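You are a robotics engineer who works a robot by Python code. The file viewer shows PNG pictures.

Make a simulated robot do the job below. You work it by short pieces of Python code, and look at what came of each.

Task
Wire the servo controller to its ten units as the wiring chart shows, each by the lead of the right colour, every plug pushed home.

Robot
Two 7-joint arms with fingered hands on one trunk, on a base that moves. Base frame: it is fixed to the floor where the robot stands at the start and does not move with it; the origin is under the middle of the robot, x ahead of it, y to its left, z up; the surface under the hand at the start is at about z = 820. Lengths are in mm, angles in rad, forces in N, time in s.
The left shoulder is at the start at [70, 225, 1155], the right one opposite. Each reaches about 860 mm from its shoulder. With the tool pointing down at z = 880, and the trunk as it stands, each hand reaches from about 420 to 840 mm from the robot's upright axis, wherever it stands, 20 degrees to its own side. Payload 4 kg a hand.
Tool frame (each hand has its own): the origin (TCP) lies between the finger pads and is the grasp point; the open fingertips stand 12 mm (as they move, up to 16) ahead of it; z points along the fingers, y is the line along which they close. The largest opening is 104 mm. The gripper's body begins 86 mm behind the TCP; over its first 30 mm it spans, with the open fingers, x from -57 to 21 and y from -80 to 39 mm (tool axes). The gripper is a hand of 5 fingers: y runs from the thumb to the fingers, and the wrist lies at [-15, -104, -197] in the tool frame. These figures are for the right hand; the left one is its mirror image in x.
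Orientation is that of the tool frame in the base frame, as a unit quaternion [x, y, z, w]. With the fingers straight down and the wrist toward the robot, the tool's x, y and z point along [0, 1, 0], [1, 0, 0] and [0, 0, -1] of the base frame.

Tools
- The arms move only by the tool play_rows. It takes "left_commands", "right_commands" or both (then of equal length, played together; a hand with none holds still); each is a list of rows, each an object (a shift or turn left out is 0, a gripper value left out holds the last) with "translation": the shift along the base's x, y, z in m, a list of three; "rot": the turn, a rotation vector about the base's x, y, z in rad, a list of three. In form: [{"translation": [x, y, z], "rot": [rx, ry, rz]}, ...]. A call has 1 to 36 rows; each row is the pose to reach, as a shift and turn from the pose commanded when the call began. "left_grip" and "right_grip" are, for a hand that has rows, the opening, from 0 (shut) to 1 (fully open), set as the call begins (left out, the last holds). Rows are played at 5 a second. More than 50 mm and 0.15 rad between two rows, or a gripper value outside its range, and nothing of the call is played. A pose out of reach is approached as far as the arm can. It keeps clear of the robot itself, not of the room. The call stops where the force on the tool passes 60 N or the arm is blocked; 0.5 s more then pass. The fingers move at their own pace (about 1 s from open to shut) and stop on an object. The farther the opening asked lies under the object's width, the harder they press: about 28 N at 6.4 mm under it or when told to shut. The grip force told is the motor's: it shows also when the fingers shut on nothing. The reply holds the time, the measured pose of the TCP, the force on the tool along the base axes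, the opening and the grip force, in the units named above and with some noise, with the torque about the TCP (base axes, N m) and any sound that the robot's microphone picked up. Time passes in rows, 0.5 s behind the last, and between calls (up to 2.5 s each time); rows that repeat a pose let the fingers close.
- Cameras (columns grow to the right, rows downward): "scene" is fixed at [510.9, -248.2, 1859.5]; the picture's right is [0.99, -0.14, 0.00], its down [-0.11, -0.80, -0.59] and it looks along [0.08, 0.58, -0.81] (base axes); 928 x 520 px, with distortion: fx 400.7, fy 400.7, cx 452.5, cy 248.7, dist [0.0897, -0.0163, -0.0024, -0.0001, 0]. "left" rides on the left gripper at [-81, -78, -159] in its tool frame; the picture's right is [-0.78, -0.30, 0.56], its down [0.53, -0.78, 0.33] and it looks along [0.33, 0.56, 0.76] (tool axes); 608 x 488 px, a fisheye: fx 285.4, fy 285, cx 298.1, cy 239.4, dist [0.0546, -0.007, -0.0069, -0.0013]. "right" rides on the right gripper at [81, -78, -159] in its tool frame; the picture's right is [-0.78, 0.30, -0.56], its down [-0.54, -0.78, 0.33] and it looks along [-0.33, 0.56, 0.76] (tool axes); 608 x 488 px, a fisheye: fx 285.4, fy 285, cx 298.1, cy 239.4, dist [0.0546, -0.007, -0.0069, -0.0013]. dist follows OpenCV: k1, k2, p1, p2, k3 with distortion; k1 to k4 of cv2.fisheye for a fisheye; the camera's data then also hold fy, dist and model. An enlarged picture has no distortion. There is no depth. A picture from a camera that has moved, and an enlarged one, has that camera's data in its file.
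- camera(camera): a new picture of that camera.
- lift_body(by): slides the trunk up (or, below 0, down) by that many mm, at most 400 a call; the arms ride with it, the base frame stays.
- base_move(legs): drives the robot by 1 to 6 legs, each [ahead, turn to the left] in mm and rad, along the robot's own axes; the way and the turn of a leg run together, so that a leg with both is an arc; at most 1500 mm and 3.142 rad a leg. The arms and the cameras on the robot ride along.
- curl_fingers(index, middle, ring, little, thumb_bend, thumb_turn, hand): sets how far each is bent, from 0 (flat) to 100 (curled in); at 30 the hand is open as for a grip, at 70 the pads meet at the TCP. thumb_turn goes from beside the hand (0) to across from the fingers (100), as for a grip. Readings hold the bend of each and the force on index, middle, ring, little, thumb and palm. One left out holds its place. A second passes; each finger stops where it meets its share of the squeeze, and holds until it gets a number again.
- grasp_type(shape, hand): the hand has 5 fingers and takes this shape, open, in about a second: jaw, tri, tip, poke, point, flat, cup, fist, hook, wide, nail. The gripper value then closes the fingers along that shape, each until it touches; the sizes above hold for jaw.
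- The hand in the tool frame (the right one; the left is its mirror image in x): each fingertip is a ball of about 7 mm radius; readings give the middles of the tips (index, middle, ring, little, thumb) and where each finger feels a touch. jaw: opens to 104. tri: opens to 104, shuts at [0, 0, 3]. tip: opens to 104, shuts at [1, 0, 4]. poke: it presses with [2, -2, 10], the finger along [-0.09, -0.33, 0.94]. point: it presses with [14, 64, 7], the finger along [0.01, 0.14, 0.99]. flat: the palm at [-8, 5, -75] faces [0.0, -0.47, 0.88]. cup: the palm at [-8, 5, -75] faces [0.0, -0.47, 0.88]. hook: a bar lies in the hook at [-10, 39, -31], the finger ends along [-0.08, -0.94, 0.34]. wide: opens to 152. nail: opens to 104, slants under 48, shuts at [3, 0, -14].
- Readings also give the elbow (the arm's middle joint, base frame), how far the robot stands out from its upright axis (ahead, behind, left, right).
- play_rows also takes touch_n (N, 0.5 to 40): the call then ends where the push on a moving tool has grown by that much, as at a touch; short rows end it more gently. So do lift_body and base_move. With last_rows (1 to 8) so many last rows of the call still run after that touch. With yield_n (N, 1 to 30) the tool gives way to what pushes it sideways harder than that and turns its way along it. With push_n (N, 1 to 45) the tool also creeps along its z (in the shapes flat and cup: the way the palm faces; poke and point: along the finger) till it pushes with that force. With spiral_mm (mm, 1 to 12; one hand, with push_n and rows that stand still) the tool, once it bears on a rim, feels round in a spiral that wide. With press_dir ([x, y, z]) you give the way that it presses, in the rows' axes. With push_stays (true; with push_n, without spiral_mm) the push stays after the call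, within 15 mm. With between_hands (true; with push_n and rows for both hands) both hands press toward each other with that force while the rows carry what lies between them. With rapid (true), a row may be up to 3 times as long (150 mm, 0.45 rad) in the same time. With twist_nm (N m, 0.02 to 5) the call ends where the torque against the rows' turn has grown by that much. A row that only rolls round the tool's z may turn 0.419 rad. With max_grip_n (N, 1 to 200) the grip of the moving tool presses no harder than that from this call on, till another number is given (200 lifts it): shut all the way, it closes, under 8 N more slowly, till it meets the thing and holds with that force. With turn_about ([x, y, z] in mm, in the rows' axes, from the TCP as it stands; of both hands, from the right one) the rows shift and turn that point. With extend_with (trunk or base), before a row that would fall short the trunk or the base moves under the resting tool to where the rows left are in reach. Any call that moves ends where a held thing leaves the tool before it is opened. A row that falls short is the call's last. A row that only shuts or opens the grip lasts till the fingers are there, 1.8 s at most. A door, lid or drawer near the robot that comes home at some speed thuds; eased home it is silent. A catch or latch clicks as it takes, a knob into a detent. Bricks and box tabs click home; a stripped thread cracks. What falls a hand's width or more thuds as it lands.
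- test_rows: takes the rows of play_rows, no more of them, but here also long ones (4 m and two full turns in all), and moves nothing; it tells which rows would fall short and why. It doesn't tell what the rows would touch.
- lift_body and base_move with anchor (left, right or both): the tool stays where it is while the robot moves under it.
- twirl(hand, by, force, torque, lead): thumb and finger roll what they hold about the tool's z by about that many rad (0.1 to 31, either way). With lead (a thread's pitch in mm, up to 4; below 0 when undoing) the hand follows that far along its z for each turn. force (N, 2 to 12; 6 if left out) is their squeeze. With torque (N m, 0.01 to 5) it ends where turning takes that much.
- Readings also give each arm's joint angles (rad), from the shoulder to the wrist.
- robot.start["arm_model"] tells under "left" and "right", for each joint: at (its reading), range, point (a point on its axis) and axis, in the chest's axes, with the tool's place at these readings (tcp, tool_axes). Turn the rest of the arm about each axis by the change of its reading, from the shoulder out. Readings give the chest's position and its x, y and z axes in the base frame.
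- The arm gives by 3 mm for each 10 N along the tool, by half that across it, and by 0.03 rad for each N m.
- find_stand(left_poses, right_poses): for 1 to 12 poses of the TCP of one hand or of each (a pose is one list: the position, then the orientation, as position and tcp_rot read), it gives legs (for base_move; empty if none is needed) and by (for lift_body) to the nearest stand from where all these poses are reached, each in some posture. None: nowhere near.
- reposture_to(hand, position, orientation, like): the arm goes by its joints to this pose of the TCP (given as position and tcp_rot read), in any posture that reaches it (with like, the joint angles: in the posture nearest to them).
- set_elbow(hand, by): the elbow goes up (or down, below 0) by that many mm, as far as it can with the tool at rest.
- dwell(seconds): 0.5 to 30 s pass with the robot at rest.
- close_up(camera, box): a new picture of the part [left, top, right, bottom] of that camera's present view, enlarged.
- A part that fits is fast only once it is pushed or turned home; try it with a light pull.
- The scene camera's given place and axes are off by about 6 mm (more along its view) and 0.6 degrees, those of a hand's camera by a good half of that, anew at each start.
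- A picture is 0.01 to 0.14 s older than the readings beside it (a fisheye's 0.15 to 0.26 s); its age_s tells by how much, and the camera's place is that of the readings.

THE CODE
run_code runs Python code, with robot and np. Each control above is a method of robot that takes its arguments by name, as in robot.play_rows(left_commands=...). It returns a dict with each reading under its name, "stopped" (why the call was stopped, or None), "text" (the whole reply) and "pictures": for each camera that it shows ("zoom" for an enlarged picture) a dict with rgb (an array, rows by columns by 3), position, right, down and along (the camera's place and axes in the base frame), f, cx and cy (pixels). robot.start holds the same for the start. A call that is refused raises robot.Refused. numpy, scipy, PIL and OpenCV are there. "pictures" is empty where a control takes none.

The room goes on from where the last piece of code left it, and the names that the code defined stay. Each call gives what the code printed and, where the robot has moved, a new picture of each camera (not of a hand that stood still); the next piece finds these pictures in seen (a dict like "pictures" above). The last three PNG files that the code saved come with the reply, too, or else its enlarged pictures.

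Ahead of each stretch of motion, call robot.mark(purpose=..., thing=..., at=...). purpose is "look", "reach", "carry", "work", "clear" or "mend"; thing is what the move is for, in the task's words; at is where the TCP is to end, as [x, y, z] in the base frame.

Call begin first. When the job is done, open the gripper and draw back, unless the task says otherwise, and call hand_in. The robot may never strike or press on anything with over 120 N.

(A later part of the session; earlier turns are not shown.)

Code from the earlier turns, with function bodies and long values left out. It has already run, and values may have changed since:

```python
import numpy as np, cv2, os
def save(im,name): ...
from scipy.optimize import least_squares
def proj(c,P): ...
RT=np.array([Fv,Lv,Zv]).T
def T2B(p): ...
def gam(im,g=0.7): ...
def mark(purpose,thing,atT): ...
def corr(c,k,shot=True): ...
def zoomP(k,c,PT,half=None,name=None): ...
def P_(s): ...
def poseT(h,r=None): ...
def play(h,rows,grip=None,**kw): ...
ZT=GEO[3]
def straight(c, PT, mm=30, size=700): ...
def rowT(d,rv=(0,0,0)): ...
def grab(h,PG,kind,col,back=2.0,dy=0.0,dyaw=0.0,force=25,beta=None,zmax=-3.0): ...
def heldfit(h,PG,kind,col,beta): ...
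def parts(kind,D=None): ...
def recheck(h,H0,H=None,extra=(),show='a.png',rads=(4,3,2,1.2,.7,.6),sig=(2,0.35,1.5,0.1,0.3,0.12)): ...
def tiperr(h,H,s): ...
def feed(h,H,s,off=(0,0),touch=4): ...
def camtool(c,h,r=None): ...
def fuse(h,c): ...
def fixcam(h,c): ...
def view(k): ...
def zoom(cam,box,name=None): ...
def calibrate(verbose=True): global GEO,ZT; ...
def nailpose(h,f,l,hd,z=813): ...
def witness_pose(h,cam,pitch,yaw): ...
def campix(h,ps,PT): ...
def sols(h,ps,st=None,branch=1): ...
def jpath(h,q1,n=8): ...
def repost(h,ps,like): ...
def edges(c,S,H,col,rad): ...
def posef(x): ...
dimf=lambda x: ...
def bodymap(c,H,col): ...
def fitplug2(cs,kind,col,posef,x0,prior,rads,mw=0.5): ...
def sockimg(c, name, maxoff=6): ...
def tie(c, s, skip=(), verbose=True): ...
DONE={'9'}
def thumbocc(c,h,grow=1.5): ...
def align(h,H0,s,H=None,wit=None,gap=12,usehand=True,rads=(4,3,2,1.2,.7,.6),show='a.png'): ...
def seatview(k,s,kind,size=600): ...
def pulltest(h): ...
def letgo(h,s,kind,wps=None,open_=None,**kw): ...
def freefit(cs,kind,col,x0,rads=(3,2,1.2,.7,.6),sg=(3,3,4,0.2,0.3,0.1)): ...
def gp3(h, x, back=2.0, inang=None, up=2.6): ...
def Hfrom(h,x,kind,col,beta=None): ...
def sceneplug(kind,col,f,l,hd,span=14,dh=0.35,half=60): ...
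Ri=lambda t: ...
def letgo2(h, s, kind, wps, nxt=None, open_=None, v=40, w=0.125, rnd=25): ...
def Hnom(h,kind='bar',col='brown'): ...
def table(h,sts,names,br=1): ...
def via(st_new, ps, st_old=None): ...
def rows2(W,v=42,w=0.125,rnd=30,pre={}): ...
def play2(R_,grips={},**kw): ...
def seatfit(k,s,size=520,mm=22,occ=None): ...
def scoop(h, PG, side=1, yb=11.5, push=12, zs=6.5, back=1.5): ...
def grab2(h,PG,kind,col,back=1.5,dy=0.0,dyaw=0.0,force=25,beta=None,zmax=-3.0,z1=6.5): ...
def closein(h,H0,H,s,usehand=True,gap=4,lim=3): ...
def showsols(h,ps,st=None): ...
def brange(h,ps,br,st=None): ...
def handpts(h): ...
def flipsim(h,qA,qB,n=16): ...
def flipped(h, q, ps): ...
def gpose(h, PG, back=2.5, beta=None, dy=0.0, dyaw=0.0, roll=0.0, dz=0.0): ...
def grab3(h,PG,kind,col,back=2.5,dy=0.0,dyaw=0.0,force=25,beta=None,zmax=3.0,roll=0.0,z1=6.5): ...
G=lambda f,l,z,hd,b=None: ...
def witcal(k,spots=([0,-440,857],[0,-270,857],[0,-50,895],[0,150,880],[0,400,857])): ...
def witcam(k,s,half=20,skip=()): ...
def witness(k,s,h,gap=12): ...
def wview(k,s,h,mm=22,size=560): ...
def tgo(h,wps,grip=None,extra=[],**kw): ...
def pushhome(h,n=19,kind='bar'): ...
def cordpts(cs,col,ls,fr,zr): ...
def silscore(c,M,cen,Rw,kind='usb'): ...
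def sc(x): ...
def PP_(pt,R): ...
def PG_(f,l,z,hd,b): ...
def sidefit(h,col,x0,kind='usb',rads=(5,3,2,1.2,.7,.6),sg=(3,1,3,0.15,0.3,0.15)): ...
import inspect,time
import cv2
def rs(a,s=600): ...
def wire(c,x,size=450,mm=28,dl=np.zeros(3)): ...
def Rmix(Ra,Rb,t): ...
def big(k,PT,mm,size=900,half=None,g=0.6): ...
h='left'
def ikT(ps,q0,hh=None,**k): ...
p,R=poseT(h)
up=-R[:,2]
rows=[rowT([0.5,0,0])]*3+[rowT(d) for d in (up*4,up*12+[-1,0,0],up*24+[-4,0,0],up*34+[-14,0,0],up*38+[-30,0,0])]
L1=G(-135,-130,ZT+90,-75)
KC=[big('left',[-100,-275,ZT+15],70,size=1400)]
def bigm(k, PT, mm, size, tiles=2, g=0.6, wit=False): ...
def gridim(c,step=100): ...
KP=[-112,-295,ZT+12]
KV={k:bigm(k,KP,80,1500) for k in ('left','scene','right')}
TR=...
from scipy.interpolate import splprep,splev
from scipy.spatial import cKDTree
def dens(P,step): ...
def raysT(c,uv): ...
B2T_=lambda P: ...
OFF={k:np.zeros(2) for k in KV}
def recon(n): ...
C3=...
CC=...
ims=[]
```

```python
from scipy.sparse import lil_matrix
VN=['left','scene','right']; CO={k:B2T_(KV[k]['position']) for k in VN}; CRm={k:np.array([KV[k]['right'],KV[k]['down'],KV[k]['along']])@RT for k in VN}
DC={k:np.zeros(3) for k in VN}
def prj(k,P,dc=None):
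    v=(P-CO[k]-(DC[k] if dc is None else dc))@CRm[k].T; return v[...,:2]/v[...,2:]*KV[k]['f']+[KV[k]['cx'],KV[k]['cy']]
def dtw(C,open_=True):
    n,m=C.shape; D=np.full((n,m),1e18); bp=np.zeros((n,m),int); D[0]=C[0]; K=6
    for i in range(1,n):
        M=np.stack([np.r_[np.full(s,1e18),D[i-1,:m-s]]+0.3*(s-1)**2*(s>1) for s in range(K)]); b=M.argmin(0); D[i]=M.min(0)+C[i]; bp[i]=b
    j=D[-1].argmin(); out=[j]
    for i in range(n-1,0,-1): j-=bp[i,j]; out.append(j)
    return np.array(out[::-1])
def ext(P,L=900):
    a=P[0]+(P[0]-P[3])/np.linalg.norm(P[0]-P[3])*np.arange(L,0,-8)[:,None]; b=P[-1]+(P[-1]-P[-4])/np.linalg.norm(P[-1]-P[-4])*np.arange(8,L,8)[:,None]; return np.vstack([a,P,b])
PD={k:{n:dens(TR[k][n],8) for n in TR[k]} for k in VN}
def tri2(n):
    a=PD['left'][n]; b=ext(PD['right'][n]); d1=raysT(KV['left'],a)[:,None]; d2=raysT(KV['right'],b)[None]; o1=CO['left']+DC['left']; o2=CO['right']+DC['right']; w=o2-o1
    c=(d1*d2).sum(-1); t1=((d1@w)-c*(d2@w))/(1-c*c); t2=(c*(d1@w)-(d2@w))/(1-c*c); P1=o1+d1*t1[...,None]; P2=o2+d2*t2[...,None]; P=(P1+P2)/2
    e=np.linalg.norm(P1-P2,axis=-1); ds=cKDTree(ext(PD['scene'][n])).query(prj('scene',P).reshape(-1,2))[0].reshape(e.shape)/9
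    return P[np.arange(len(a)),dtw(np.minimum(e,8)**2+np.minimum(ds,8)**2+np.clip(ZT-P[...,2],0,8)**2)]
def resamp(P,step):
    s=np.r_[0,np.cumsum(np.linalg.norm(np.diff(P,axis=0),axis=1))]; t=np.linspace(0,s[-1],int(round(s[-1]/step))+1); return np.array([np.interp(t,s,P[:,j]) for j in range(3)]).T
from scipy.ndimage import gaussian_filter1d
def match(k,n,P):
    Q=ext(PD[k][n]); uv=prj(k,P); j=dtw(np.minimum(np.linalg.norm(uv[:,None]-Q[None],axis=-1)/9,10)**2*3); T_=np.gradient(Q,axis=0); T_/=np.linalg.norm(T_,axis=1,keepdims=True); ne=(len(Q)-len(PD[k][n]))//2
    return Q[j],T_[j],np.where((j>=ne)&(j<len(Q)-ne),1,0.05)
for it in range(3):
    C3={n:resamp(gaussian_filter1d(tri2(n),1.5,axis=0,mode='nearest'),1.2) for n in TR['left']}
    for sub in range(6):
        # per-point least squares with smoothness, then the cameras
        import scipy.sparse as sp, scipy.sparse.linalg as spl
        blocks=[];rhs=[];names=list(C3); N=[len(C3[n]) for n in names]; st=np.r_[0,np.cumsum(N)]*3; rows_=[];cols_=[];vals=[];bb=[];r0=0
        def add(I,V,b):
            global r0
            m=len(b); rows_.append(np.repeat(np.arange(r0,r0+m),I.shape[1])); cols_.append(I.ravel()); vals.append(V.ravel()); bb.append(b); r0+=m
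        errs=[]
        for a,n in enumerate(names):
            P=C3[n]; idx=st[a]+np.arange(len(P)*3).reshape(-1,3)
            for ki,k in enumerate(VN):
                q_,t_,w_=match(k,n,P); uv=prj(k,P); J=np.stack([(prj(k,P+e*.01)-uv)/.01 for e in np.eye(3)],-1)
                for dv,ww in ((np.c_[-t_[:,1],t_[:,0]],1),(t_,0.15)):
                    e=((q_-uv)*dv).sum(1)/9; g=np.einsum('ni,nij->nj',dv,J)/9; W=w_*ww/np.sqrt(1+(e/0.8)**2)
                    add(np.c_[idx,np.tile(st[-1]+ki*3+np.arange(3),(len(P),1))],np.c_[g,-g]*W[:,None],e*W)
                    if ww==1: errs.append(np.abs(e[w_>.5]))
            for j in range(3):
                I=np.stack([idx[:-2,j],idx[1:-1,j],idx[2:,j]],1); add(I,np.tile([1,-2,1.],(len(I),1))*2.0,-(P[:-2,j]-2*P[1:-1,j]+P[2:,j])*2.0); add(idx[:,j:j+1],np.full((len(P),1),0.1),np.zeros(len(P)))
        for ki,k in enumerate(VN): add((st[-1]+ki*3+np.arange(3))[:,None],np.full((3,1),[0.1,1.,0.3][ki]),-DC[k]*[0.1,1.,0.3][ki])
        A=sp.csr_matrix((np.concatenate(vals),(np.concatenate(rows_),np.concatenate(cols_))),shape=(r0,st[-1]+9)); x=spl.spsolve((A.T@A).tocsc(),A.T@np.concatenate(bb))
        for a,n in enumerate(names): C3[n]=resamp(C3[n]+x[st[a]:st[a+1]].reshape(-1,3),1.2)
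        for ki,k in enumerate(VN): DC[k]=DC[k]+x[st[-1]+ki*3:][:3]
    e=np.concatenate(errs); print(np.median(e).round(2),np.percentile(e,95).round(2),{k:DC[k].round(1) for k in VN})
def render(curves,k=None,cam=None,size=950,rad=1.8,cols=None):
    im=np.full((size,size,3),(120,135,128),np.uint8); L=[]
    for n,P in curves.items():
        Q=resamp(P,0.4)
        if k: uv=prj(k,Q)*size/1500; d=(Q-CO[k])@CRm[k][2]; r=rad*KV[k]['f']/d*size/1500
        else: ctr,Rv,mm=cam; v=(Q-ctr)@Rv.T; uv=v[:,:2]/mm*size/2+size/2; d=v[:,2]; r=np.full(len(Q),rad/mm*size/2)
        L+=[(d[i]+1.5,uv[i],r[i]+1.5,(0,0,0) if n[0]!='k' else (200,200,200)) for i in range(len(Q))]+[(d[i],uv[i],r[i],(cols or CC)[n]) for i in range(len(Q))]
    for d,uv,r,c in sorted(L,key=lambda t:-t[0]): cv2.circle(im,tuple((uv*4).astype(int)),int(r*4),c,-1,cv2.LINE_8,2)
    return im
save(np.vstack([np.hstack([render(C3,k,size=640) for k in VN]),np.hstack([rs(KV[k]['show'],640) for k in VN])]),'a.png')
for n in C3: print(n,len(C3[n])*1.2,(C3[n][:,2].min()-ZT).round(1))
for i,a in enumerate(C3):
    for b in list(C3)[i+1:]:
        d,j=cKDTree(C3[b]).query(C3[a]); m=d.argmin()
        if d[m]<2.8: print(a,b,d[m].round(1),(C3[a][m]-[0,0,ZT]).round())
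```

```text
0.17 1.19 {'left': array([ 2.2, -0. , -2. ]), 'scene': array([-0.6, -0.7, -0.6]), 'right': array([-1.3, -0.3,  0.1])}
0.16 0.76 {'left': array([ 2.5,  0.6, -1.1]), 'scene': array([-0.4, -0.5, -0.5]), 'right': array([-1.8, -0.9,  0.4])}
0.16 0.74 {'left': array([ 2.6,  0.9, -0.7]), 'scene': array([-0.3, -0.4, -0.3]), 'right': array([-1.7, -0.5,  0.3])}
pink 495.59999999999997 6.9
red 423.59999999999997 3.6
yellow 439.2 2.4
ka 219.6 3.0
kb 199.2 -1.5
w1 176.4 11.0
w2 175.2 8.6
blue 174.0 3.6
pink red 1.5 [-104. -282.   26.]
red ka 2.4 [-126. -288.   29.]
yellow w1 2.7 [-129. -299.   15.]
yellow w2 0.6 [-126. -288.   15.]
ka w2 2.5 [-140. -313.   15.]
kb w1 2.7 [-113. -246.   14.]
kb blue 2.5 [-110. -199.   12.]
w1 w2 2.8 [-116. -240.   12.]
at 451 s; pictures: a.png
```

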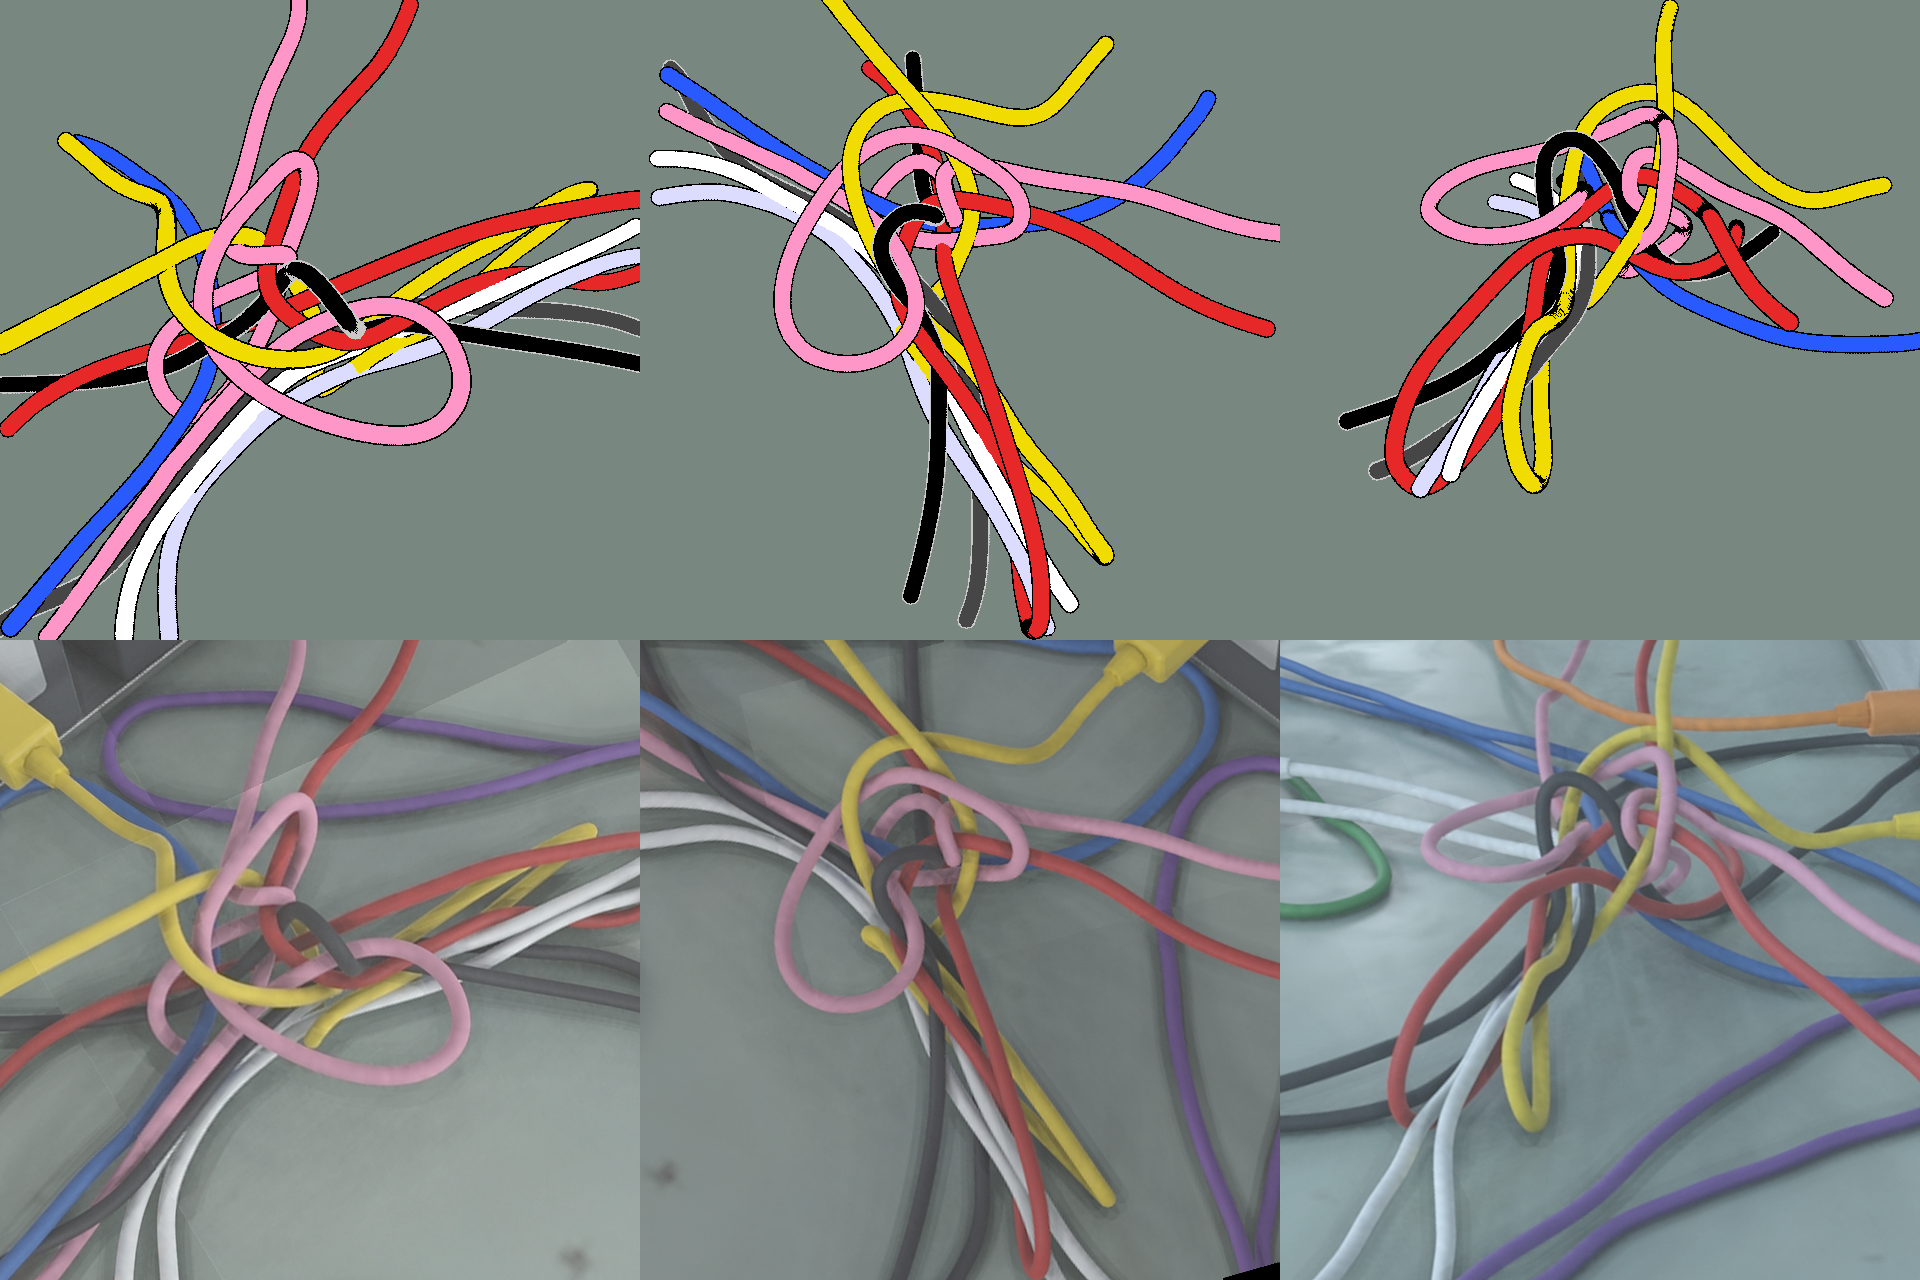

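```python
K0={n:C3[n]-[0,0,ZT] for n in C3}
np.set_printoptions(linewidth=200,suppress=True)
for n in K0: print(n,K0[n][0].round(),K0[n][-1].round())
i=np.argmin(np.linalg.norm(K0['yellow']-[-126,-288,15],axis=1)); print(i); print(K0['yellow'][i-40:i+30:3].round(1).tolist())
for n in ('w1','w2','kb'):
    m=(K0[n][:,1]<-268)&(K0[n][:,1]>-325); print(n,K0[n][m][::5].round(1).tolist())
m=np.linalg.norm(K0['pink']-[-104,-282,26],axis=1)<16; print('pink',K0['pink'][m][::2].round(1).tolist())
m=np.linalg.norm(K0['red']-[-104,-282,26],axis=1)<16; print('red',K0['red'][m][::2].round(1).tolist())
import os; print(os.cpu_count())
def views3(curves,ctr,mm,size=620,dirs=((90,0),(35,0),(35,90),(35,-90),(35,180),(10,0))):
    ims=[]
    for el,az in dirs:
        el,az=np.radians([el,az]); al=np.array([np.cos(el)*np.cos(az),np.cos(el)*np.sin(az),-np.sin(el)]); rt=np.array([np.sin(az),-np.cos(az),0]); ims.append(render(curves,cam=(np.array(ctr,float),np.array([rt,np.cross(al,rt),al]),mm),size=size))
    return np.vstack([np.hstack(ims[i:i+3]) for i in range(0,len(ims),3)])
save(views3(K0,[-110,-285,22],60),'a.png')
```

```text
pink [-115. -196.    7.] [ -54. -349.   42.]
red [ -69. -224.    4.] [ -78. -365.   45.]
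yellow [ -89. -226.   70.] [ -40. -279.   39.]
ka [ -60. -231.    5.] [-177. -337.   10.]
kb [-106. -189.   10.] [-170. -349.    3.]
w1 [-129. -207.   13.] [-154. -368.   13.]
w2 [-136. -214.    9.] [-160. -367.    9.]
blue [-110. -192.   15.] [ -17. -296.    4.]
105
[[-102.2, -289.2, 36.5], [-104.0, -289.6, 33.5], [-105.9, -289.7, 30.4], [-107.8, -289.7, 27.4], [-109.7, -289.8, 24.3], [-111.5, -289.3, 21.3], [-113.1, -288.3, 18.2], [-114.7, -286.9, 15.3], [-116.3, -285.0, 12.7], [-117.9, -282.5, 10.6], [-120.3, -280.4, 9.2], [-122.6, -282.3, 10.5], [-123.9, -285.0, 12.5], [-125.3, -287.5, 14.6], [-126.8, -290.1, 16.7], [-127.8, -293.4, 17.5], [-128.4, -296.7, 16.4], [-128.8, -299.9, 14.7], [-129.1, -302.9, 12.8], [-129.4, -305.9, 10.8], [-129.6, -308.9, 8.9], [-129.8, -312.2, 7.4], [-130.1, -315.6, 6.4], [-130.4, -319.1, 5.7]]
w1 [[-117.7, -269.1, 23.1], [-118.0, -275.0, 21.7], [-118.9, -280.6, 19.9], [-120.6, -286.2, 18.2], [-122.8, -291.6, 16.9], [-125.2, -297.1, 16.4], [-127.7, -302.6, 16.3], [-130.3, -308.0, 16.4], [-132.9, -313.4, 16.5], [-135.5, -318.9, 16.5], [-137.9, -324.4, 16.5]]
w2 [[-121.7, -268.7, 21.3], [-122.0, -274.1, 18.6], [-123.1, -279.6, 16.6], [-124.9, -285.2, 15.5], [-127.4, -290.6, 14.6], [-130.2, -295.8, 13.8], [-133.1, -301.0, 13.2], [-135.8, -306.4, 12.8], [-138.2, -311.8, 12.7], [-140.2, -317.5, 12.8], [-142.1, -323.2, 13.0]]
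kb [[-114.6, -269.0, 21.4], [-115.0, -274.9, 21.7], [-115.4, -280.9, 21.3], [-116.2, -286.8, 20.6], [-117.3, -292.6, 19.9], [-119.0, -298.2, 18.8], [-121.4, -303.5, 17.6], [-124.5, -308.6, 16.3], [-127.8, -313.3, 15.0], [-131.3, -317.8, 13.1], [-135.0, -321.9, 11.0]]
pink [[-100.1, -293.7, 35.5], [-100.6, -292.0, 33.9], [-101.2, -290.3, 32.3], [-101.8, -288.6, 30.8], [-102.5, -286.9, 29.3], [-103.3, -285.1, 27.9], [-104.0, -283.3, 26.4], [-104.6, -281.4, 25.1], [-105.1, -279.5, 23.7], [-105.5, -277.6, 22.3], [-105.8, -275.6, 21.0], [-106.1, -273.7, 19.6], [-106.3, -271.7, 18.2], [-106.4, -269.7, 16.9], [-93.3, -272.5, 30.1], [-94.5, -274.1, 31.3], [-95.8, -275.7, 32.5], [-97.2, -277.4, 33.6], [-98.5, -279.1, 34.7], [-99.9, -280.7, 35.8], [-101.2, -282.3, 37.0], [-102.5, -283.8, 38.3], [-103.7, -285.2, 39.8]]
red [[-95.3, -274.5, 15.7], [-96.9, -275.9, 16.9], [-98.4, -277.3, 18.2], [-99.8, -278.6, 19.6], [-101.3, -279.9, 21.0], [-102.7, -281.2, 22.4], [-104.2, -282.4, 23.9], [-105.6, -283.7, 25.3], [-107.0, -285.0, 26.8], [-108.4, -286.3, 28.2], [-109.7, -287.7, 29.7], [-111.1, -289.1, 31.0], [-112.4, -290.6, 32.3], [-116.8, -280.5, 35.3], [-114.9, -279.7, 36.5], [-112.9, -279.2, 37.8], [-111.0, -278.9, 39.3], [-109.1, -278.9, 40.7]]
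2
at 451 s; pictures: a.png
```

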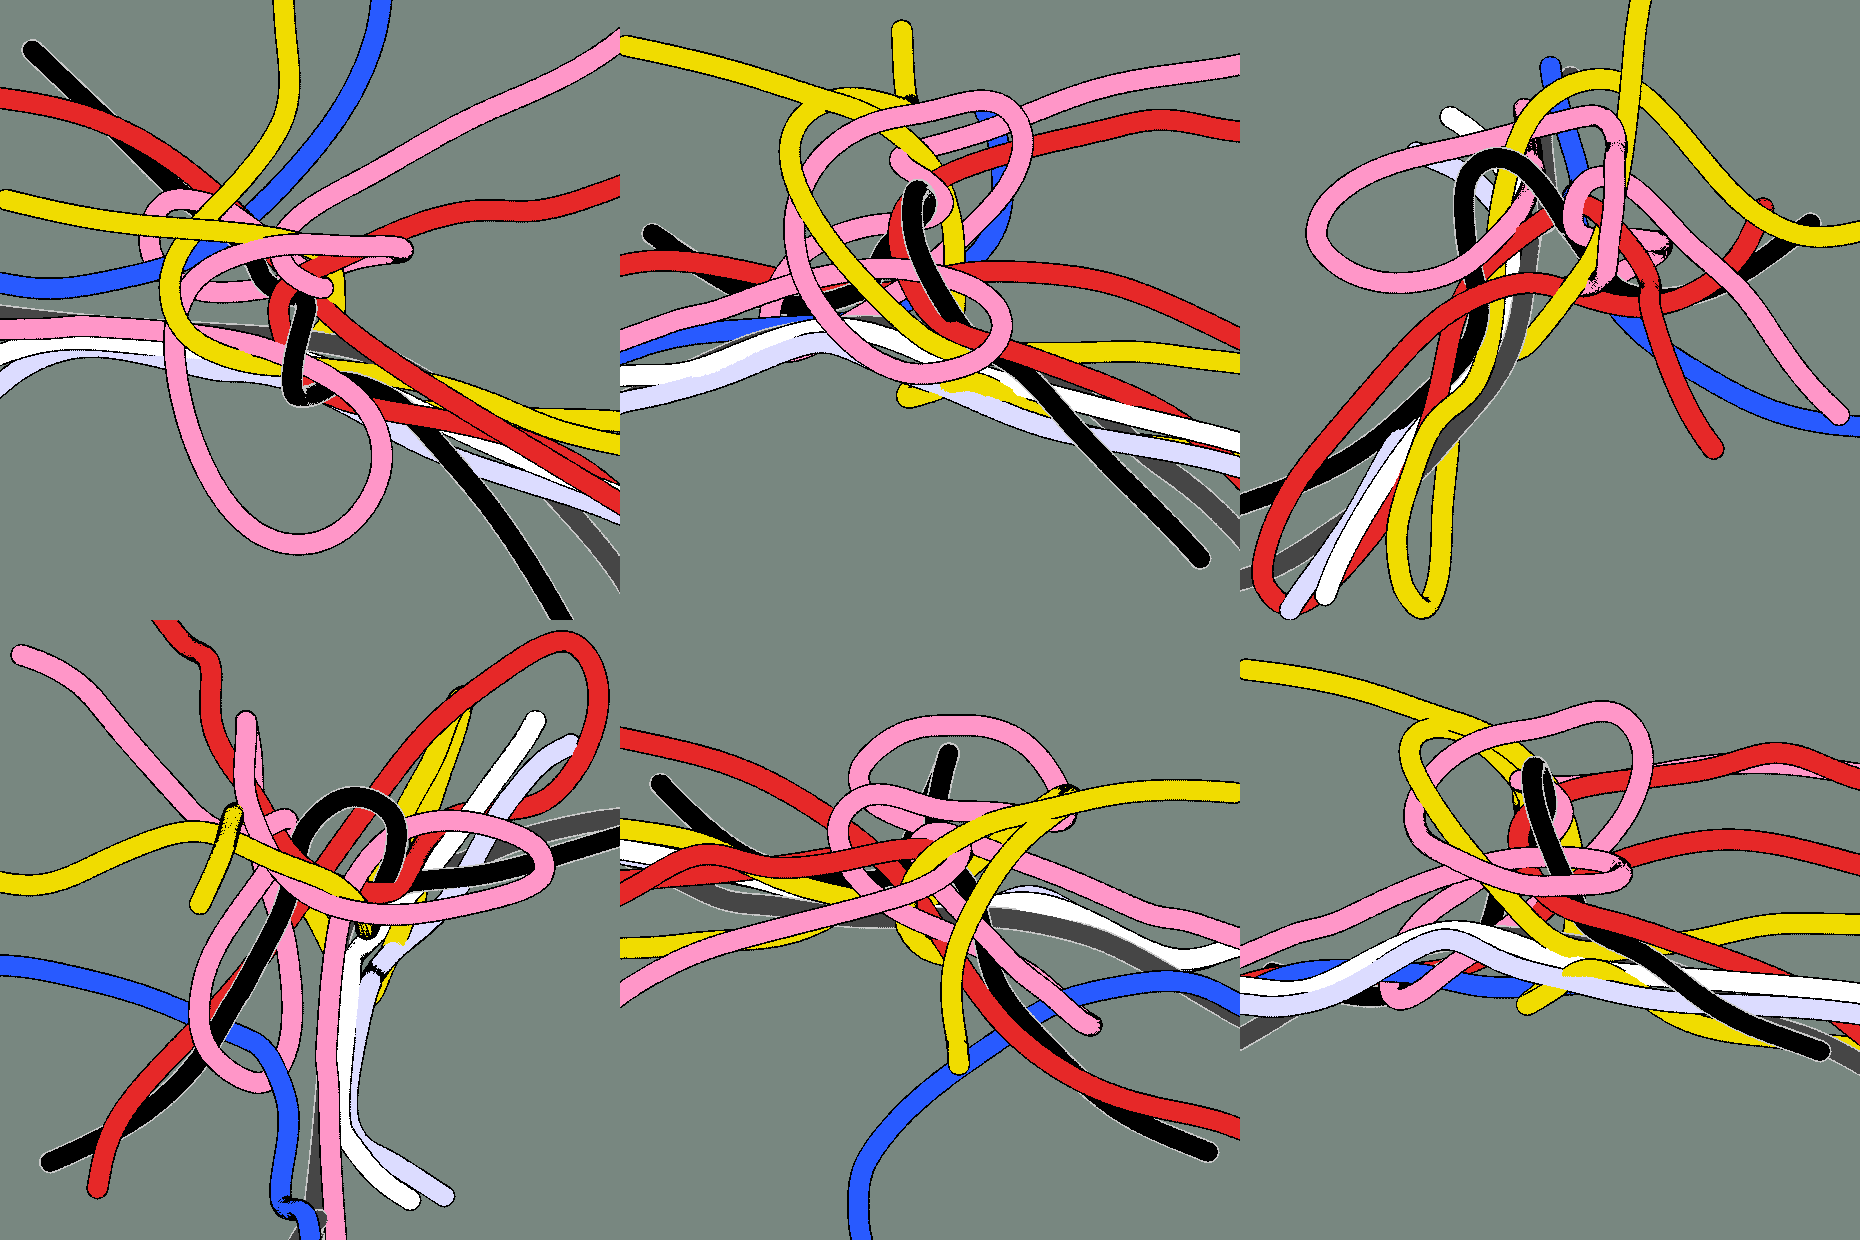

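```python
def cat(*ps): return np.vstack([np.array(p,float).reshape(-1,3) for p in ps])
Y=K0['yellow']; iy0=np.argmin(np.linalg.norm(Y-[-116.3,-285,12.7],axis=1)); iy1=np.argmin(np.linalg.norm(Y-[-129.4,-305.9,10.8],axis=1))
Yk=cat(Y[:iy0],[(-119,-281.5,9.5),(-124,-279,9),(-128.5,-279,12),(-129,-282,17),(-127.5,-287,20),(-128,-293,19.5),(-129,-298,16),(-129.8,-302.5,12.5)],Y[iy1:])
Pk=K0['pink'].copy(); w_=np.exp(-(np.linalg.norm(Pk-[-104,-282,26],axis=1)/7)**2); Pk+=w_[:,None]*[-1.3,1.0,1.5]
FULL={
'pink':cat([(-38,46,44),(-50,44,38),(-66,30,20),(-84,-5,6),(-99,-60,2),(-111,-120,2),(-115,-160,2),(-115,-185,4)],Pk,[(-45,-358,39),(-38,-360,38)]),
'red':cat([(-38,-54,44),(-50,-57,37),(-68,-80,14),(-80,-115,6),(-81,-145,6),(-76,-175,2),(-70,-205,2)],K0['red'],[(-62,-420,35),(-58,-470,30),(-55,-510,35),(-38,-524,38)]),
'yellow':cat([(-38,96,109),(-52,92,106),(-64,60,95),(-72,-40,80),(-82,-150,72)],Yk),
'black':cat([(-236,-357,6),(-215,-351,6),(-195,-345,7)],K0['ka'][::-1],[(-45,-216,2),(-25,-199,2),(-7,-172,2),(-2,-150,2),(-12,-134,2),(-40,-132,2),(-76,-143,2),(-90,-157,2),(-100,-175,5)],K0['kb'],[(-190,-352,2),(-215,-351,2),(-240,-348,6)]),
'blue':cat([(-238,-35,6),(-190,-70,2),(-140,-118,2),(-116,-152,6),(-109,-175,13)],K0['blue'],[(-6,-284,2),(-9,-264,2),(-28,-228,4),(-48,-207,7),(-72,-183,8),(-90,-161,8),(-112,-141,8),(-140,-120,6),(-200,-52,2),(-252,17,6)]),
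'white':cat([(-192,-157,8),(-160,-176,10),(-140,-195,12)],K0['w1'],[(-156,-400,9),(-157,-437,6),(-157,-470,3),(-168,-492,2),(-186,-496,3),(-198,-475,7),(-186,-430,3),(-170,-392,5)],K0['w2'][::-1],[(-150,-198,8),(-175,-181,8),(-204,-172,8)])}
FULL={n:resamp(gaussian_filter1d(resamp(P,1.0),1.0,axis=0,mode='nearest'),3.0) for n,P in FULL.items()}
CC['black']=(20,20,20); CC['white']=(255,255,255)
print({n:round(np.linalg.norm(np.diff(P,axis=0),axis=1).sum()) for n,P in FULL.items()})
class Rope:
    def __init__(s,cur,mu=0.0,EI=30.,ks=15.,kc=6.,g=2e-4,d=3.7):
        s.names=list(cur); s.X=np.vstack([cur[n] for n in s.names]); s.V=np.zeros_like(s.X); N=[len(cur[n]) for n in s.names]; s.st=np.r_[0,np.cumsum(N)]; s.id=np.repeat(np.arange(len(N)),N)
        s.ok=(s.id[:-1]==s.id[1:]).astype(float); s.ok2=s.ok[:-1]*s.ok[1:]; s.L0=np.linalg.norm(np.diff(s.X,axis=0),axis=1); s.mu,s.EI,s.ks,s.kc,s.g,s.d=mu,EI,ks,kc,g,d; s.fix={}; s.n=0
    def cur(s): return {n:s.X[s.st[i]:s.st[i+1]].copy() for i,n in enumerate(s.names)}
    def ix(s,n,i): k=s.names.index(n); return s.st[k]+i if i>=0 else s.st[k+1]+i
    def pairs(s):
        I=np.nonzero(s.ok)[0]; M=(s.X[I]+s.X[I+1])/2; p=I[cKDTree(M).query_pairs(s.d+3.0,output_type='ndarray')]; s.P=p[(np.abs(p[:,0]-p[:,1])>3)|(s.id[p[:,0]]!=s.id[p[:,1]])]
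    def step(s,dt=0.1,damp=0.004):
        X=s.X; n=len(X)
        if s.n%15==0: s.pairs()
        s.n+=1; E=X[1:]-X[:-1]; L=np.sqrt((E*E).sum(1)); U=E/L[:,None]; s.T=s.ks*(L-s.L0)*s.ok; dv=((s.V[1:]-s.V[:-1])*U).sum(1)*s.ok; f=U*(s.T+1.0*dv)[:,None]
        c=(U[:-1]*U[1:]).sum(1)[:,None]; kb=s.EI/9*s.ok2[:,None]; f[:-1]-=kb*(U[1:]-c*U[:-1]); f[1:]-=kb*(U[:-1]-c*U[1:])
        F=np.zeros_like(X); F[:-1]+=f; F[1:]-=f; F[:,2]-=s.g*3; Nz=np.clip(1.8-X[:,2],0,None)*s.kc; F[:,2]+=Nz; F[:,0]-=np.clip(X[:,0]+1,0,None)*s.kc
        i,j=s.P.T; a,b,r=E[i],E[j],X[i]-X[j]; aa=L[i]**2; bb=L[j]**2; ab=(a*b).sum(1); ar=(a*r).sum(1); br=(b*r).sum(1); u=np.clip((ab*br-ar*bb)/(aa*bb-ab*ab+1e-3),0,1); v=np.clip((ab*u+br)/bb,0,1); u=np.clip((ab*v-ar)/aa,0,1)
        w=r+a*u[:,None]-b*v[:,None]; D=np.sqrt((w*w).sum(1)); m=D<s.d; i,j,u,v,w,D=i[m],j[m],u[m],v[m],w[m],D[m]; nn=w/D[:,None]; Nf=s.kc*(s.d-D)*(1+(s.d-D)*.5); s.pen=(s.d-D).max() if len(D) else 0
        idx=np.r_[i,i+1,j,j+1]; W=np.r_[1-u,u,v-1,-v]
        def scat(G): G4=np.tile(G,(4,1))*W[:,None]; return np.stack([np.bincount(idx,G4[:,k],n) for k in range(3)],1)
        F+=scat(nn*Nf[:,None]); V=s.V*(1-damp*dt)+F*dt; V[1:-1]+=0.03*(V[2:]+V[:-2]-2*V[1:-1])*s.ok2[:,None]
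        if s.mu and len(i):
            cnt=np.bincount(idx,np.abs(W),n); sc=1/(np.maximum(cnt[idx],1)*np.abs(W)).reshape(4,-1).sum(0)[:,None]; Jt=np.zeros((len(i),3)); lim=s.mu*Nf*dt
            for _ in range(3):
                vr=(V[idx]*W[:,None]).reshape(4,-1,3).sum(0); vr-=nn*(vr*nn).sum(1)[:,None]; J2=Jt-vr*sc*1.5; J2*=np.minimum(1,lim/(np.sqrt((J2*J2).sum(1))+1e-12))[:,None]; V+=scat(J2-Jt); Jt=J2
        vt=np.sqrt((V[:,:2]**2).sum(1))+1e-12; V[:,:2]*=np.clip(1-0.5*Nz*dt/vt,0,1)[:,None]
        for k,vv in s.fix.items(): V[k]=vv
        s.V=V; s.X=X+V*dt
    def run(s,n,**k):
        for _ in range(n): s.step(**k)
    def pin(s,n,i): s.fix[s.ix(n,i)]=np.zeros(3)
    def move(s,n,i,to,v=0.25,lim=None,log=None):
        k=s.ix(n,i); d=np.array(to,float)-s.X[k]; Ln=np.linalg.norm(d); s.fix[k]=d/Ln*v; out=[]
        for t in range(int(Ln/v/0.1/100)):
            s.run(100); T_=abs(s.T[k if i>=0 else k-1]); out.append(T_)
            if lim and np.mean(out[-4:])>lim: print('limit at',s.X[k].round()); break
        s.fix[k]=np.zeros(3); return np.array(out)
    def ends(s): return {n:(round(s.T[s.st[i]+1],1),round(s.T[s.st[i+1]-3],1)) for i,n in enumerate(s.names)}
def mk(cur,**k):
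    s=Rope(cur,**k)
    for n in ('pink','red','yellow'):
        if n in cur:
            for i in (0,1,-1,-2): s.pin(n,i)
    return s
s=mk(FULL,mu=0.4,EI=10); t=time.time(); s.run(300,damp=1.0); print(time.time()-t,s.pen); S0=s.cur()
save(views3(S0,[-110,-285,22],60),'a.png')
```

```text
{'pink': 790, 'red': 792, 'yellow': 784, 'black': 791, 'blue': 795, 'white': 795}
0.819312572479248 0.028914809276600728
at 451 s; pictures: a.png
```

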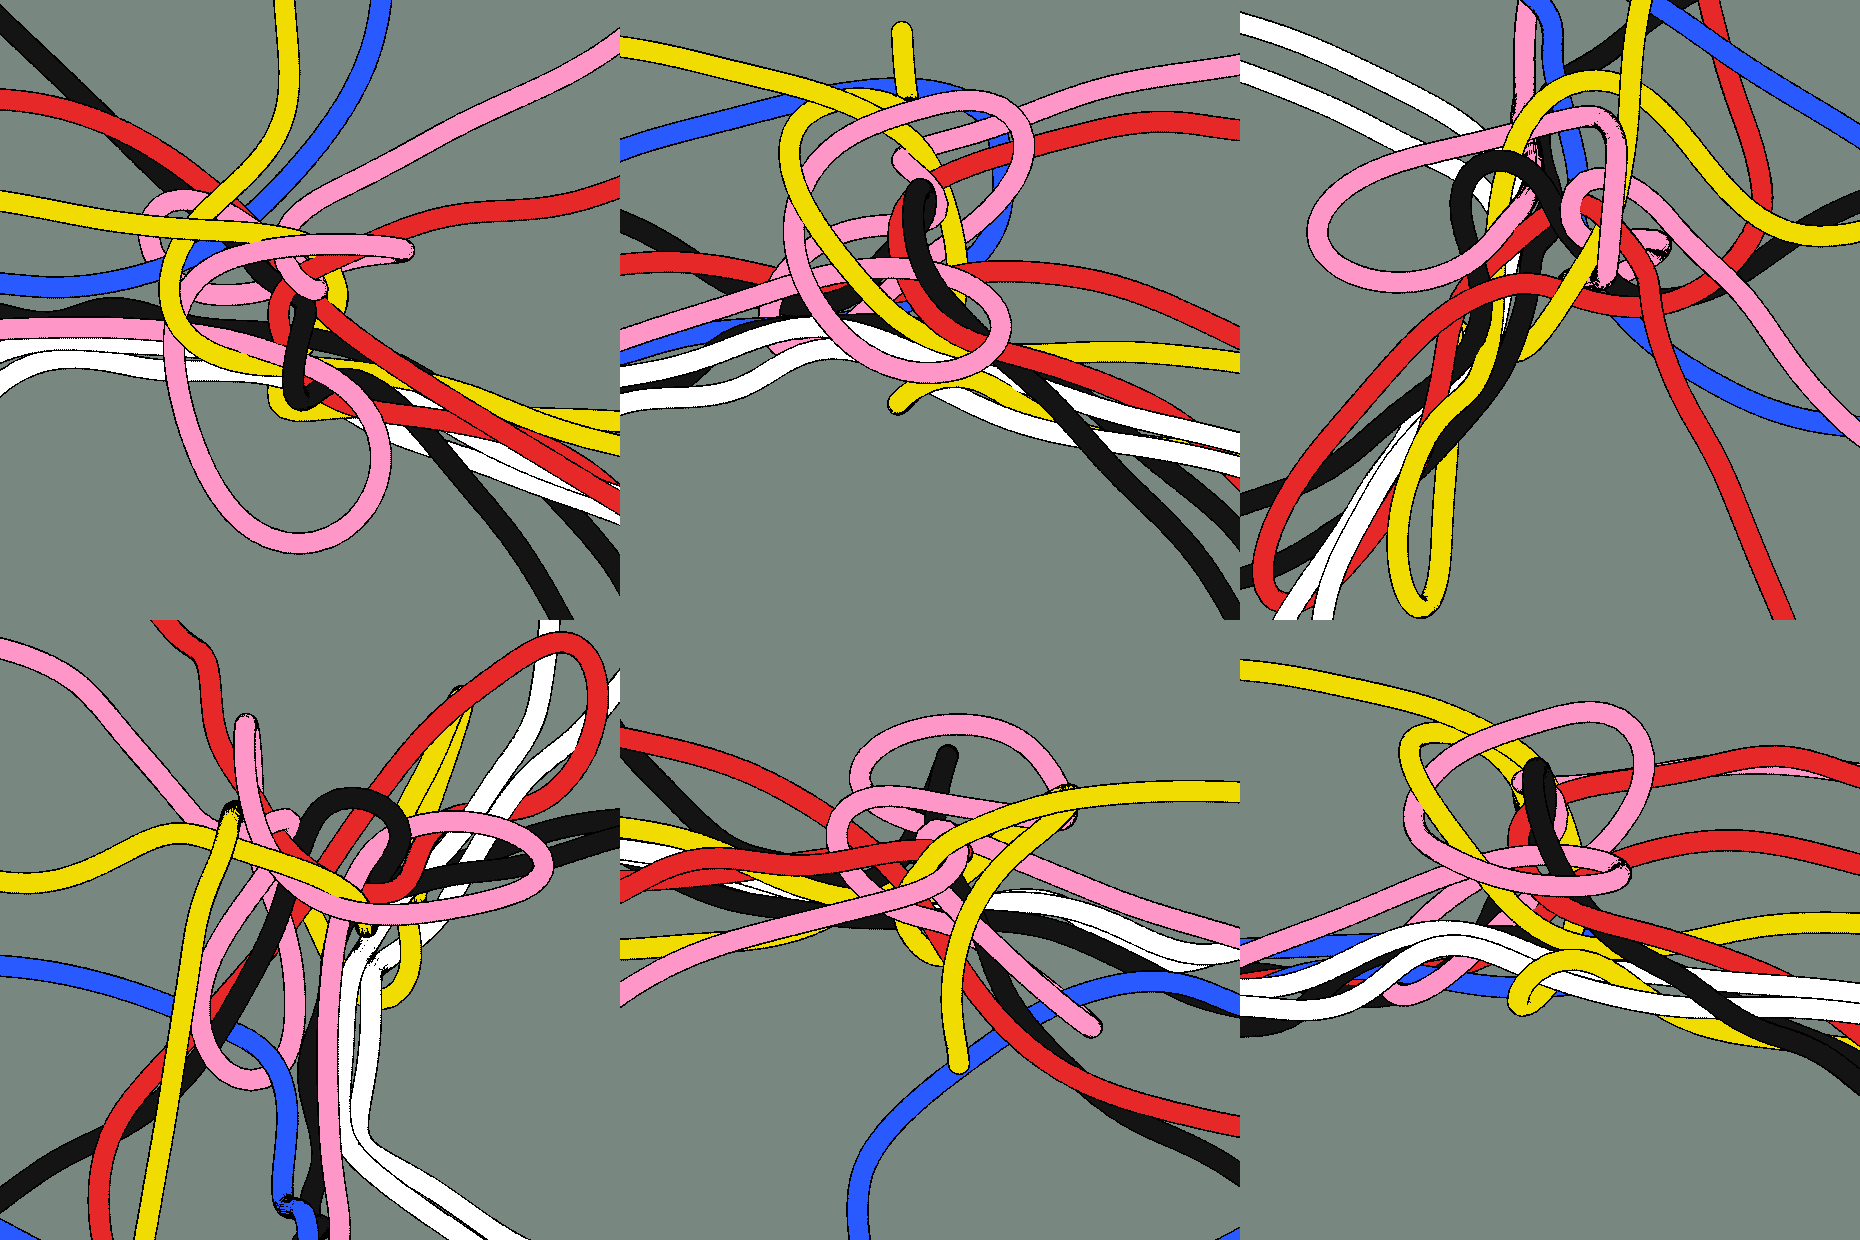

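```python
def shrink(cur,T=0.3,rounds=60,EI=3.,per=100):
    cur={n:P.copy() for n,P in cur.items()}
    for r in range(rounds):
        s=Rope({n:resamp(P,3.0) for n,P in cur.items()},EI=EI,ks=0.0,g=0)
        for n in cur: s.pin(n,0); s.pin(n,-1)
        s.ks=T/3/0.8; s.L0=s.L0*0.2; s.run(per,dt=0.2,damp=0.03); cur=s.cur()
    print({n:round(np.linalg.norm(np.diff(P,axis=0),axis=1).sum()) for n,P in cur.items()},round(s.pen,2)); return cur
t=time.time(); M1=shrink({n:S0[n] for n in ('pink','red','black')},rounds=150); print(time.time()-t)
def knotctr(cur,a='pink',b='red'):
    d,j=cKDTree(cur[b]).query(cur[a]); return cur[a][d<4.5].mean(0)
save(views3(M1,knotctr(M1),45),'a.png'); save(render(M1,cam=(np.array([-120,-230,0.]),np.array([[0,-1,0],[-1,0,0],[0,0,-1.]]),330),size=1200),'b.png')
```

```text
{'pink': 410, 'red': 472, 'black': 10} 0.0
14.895496606826782
at 451 s; pictures: a.png, b.png
```

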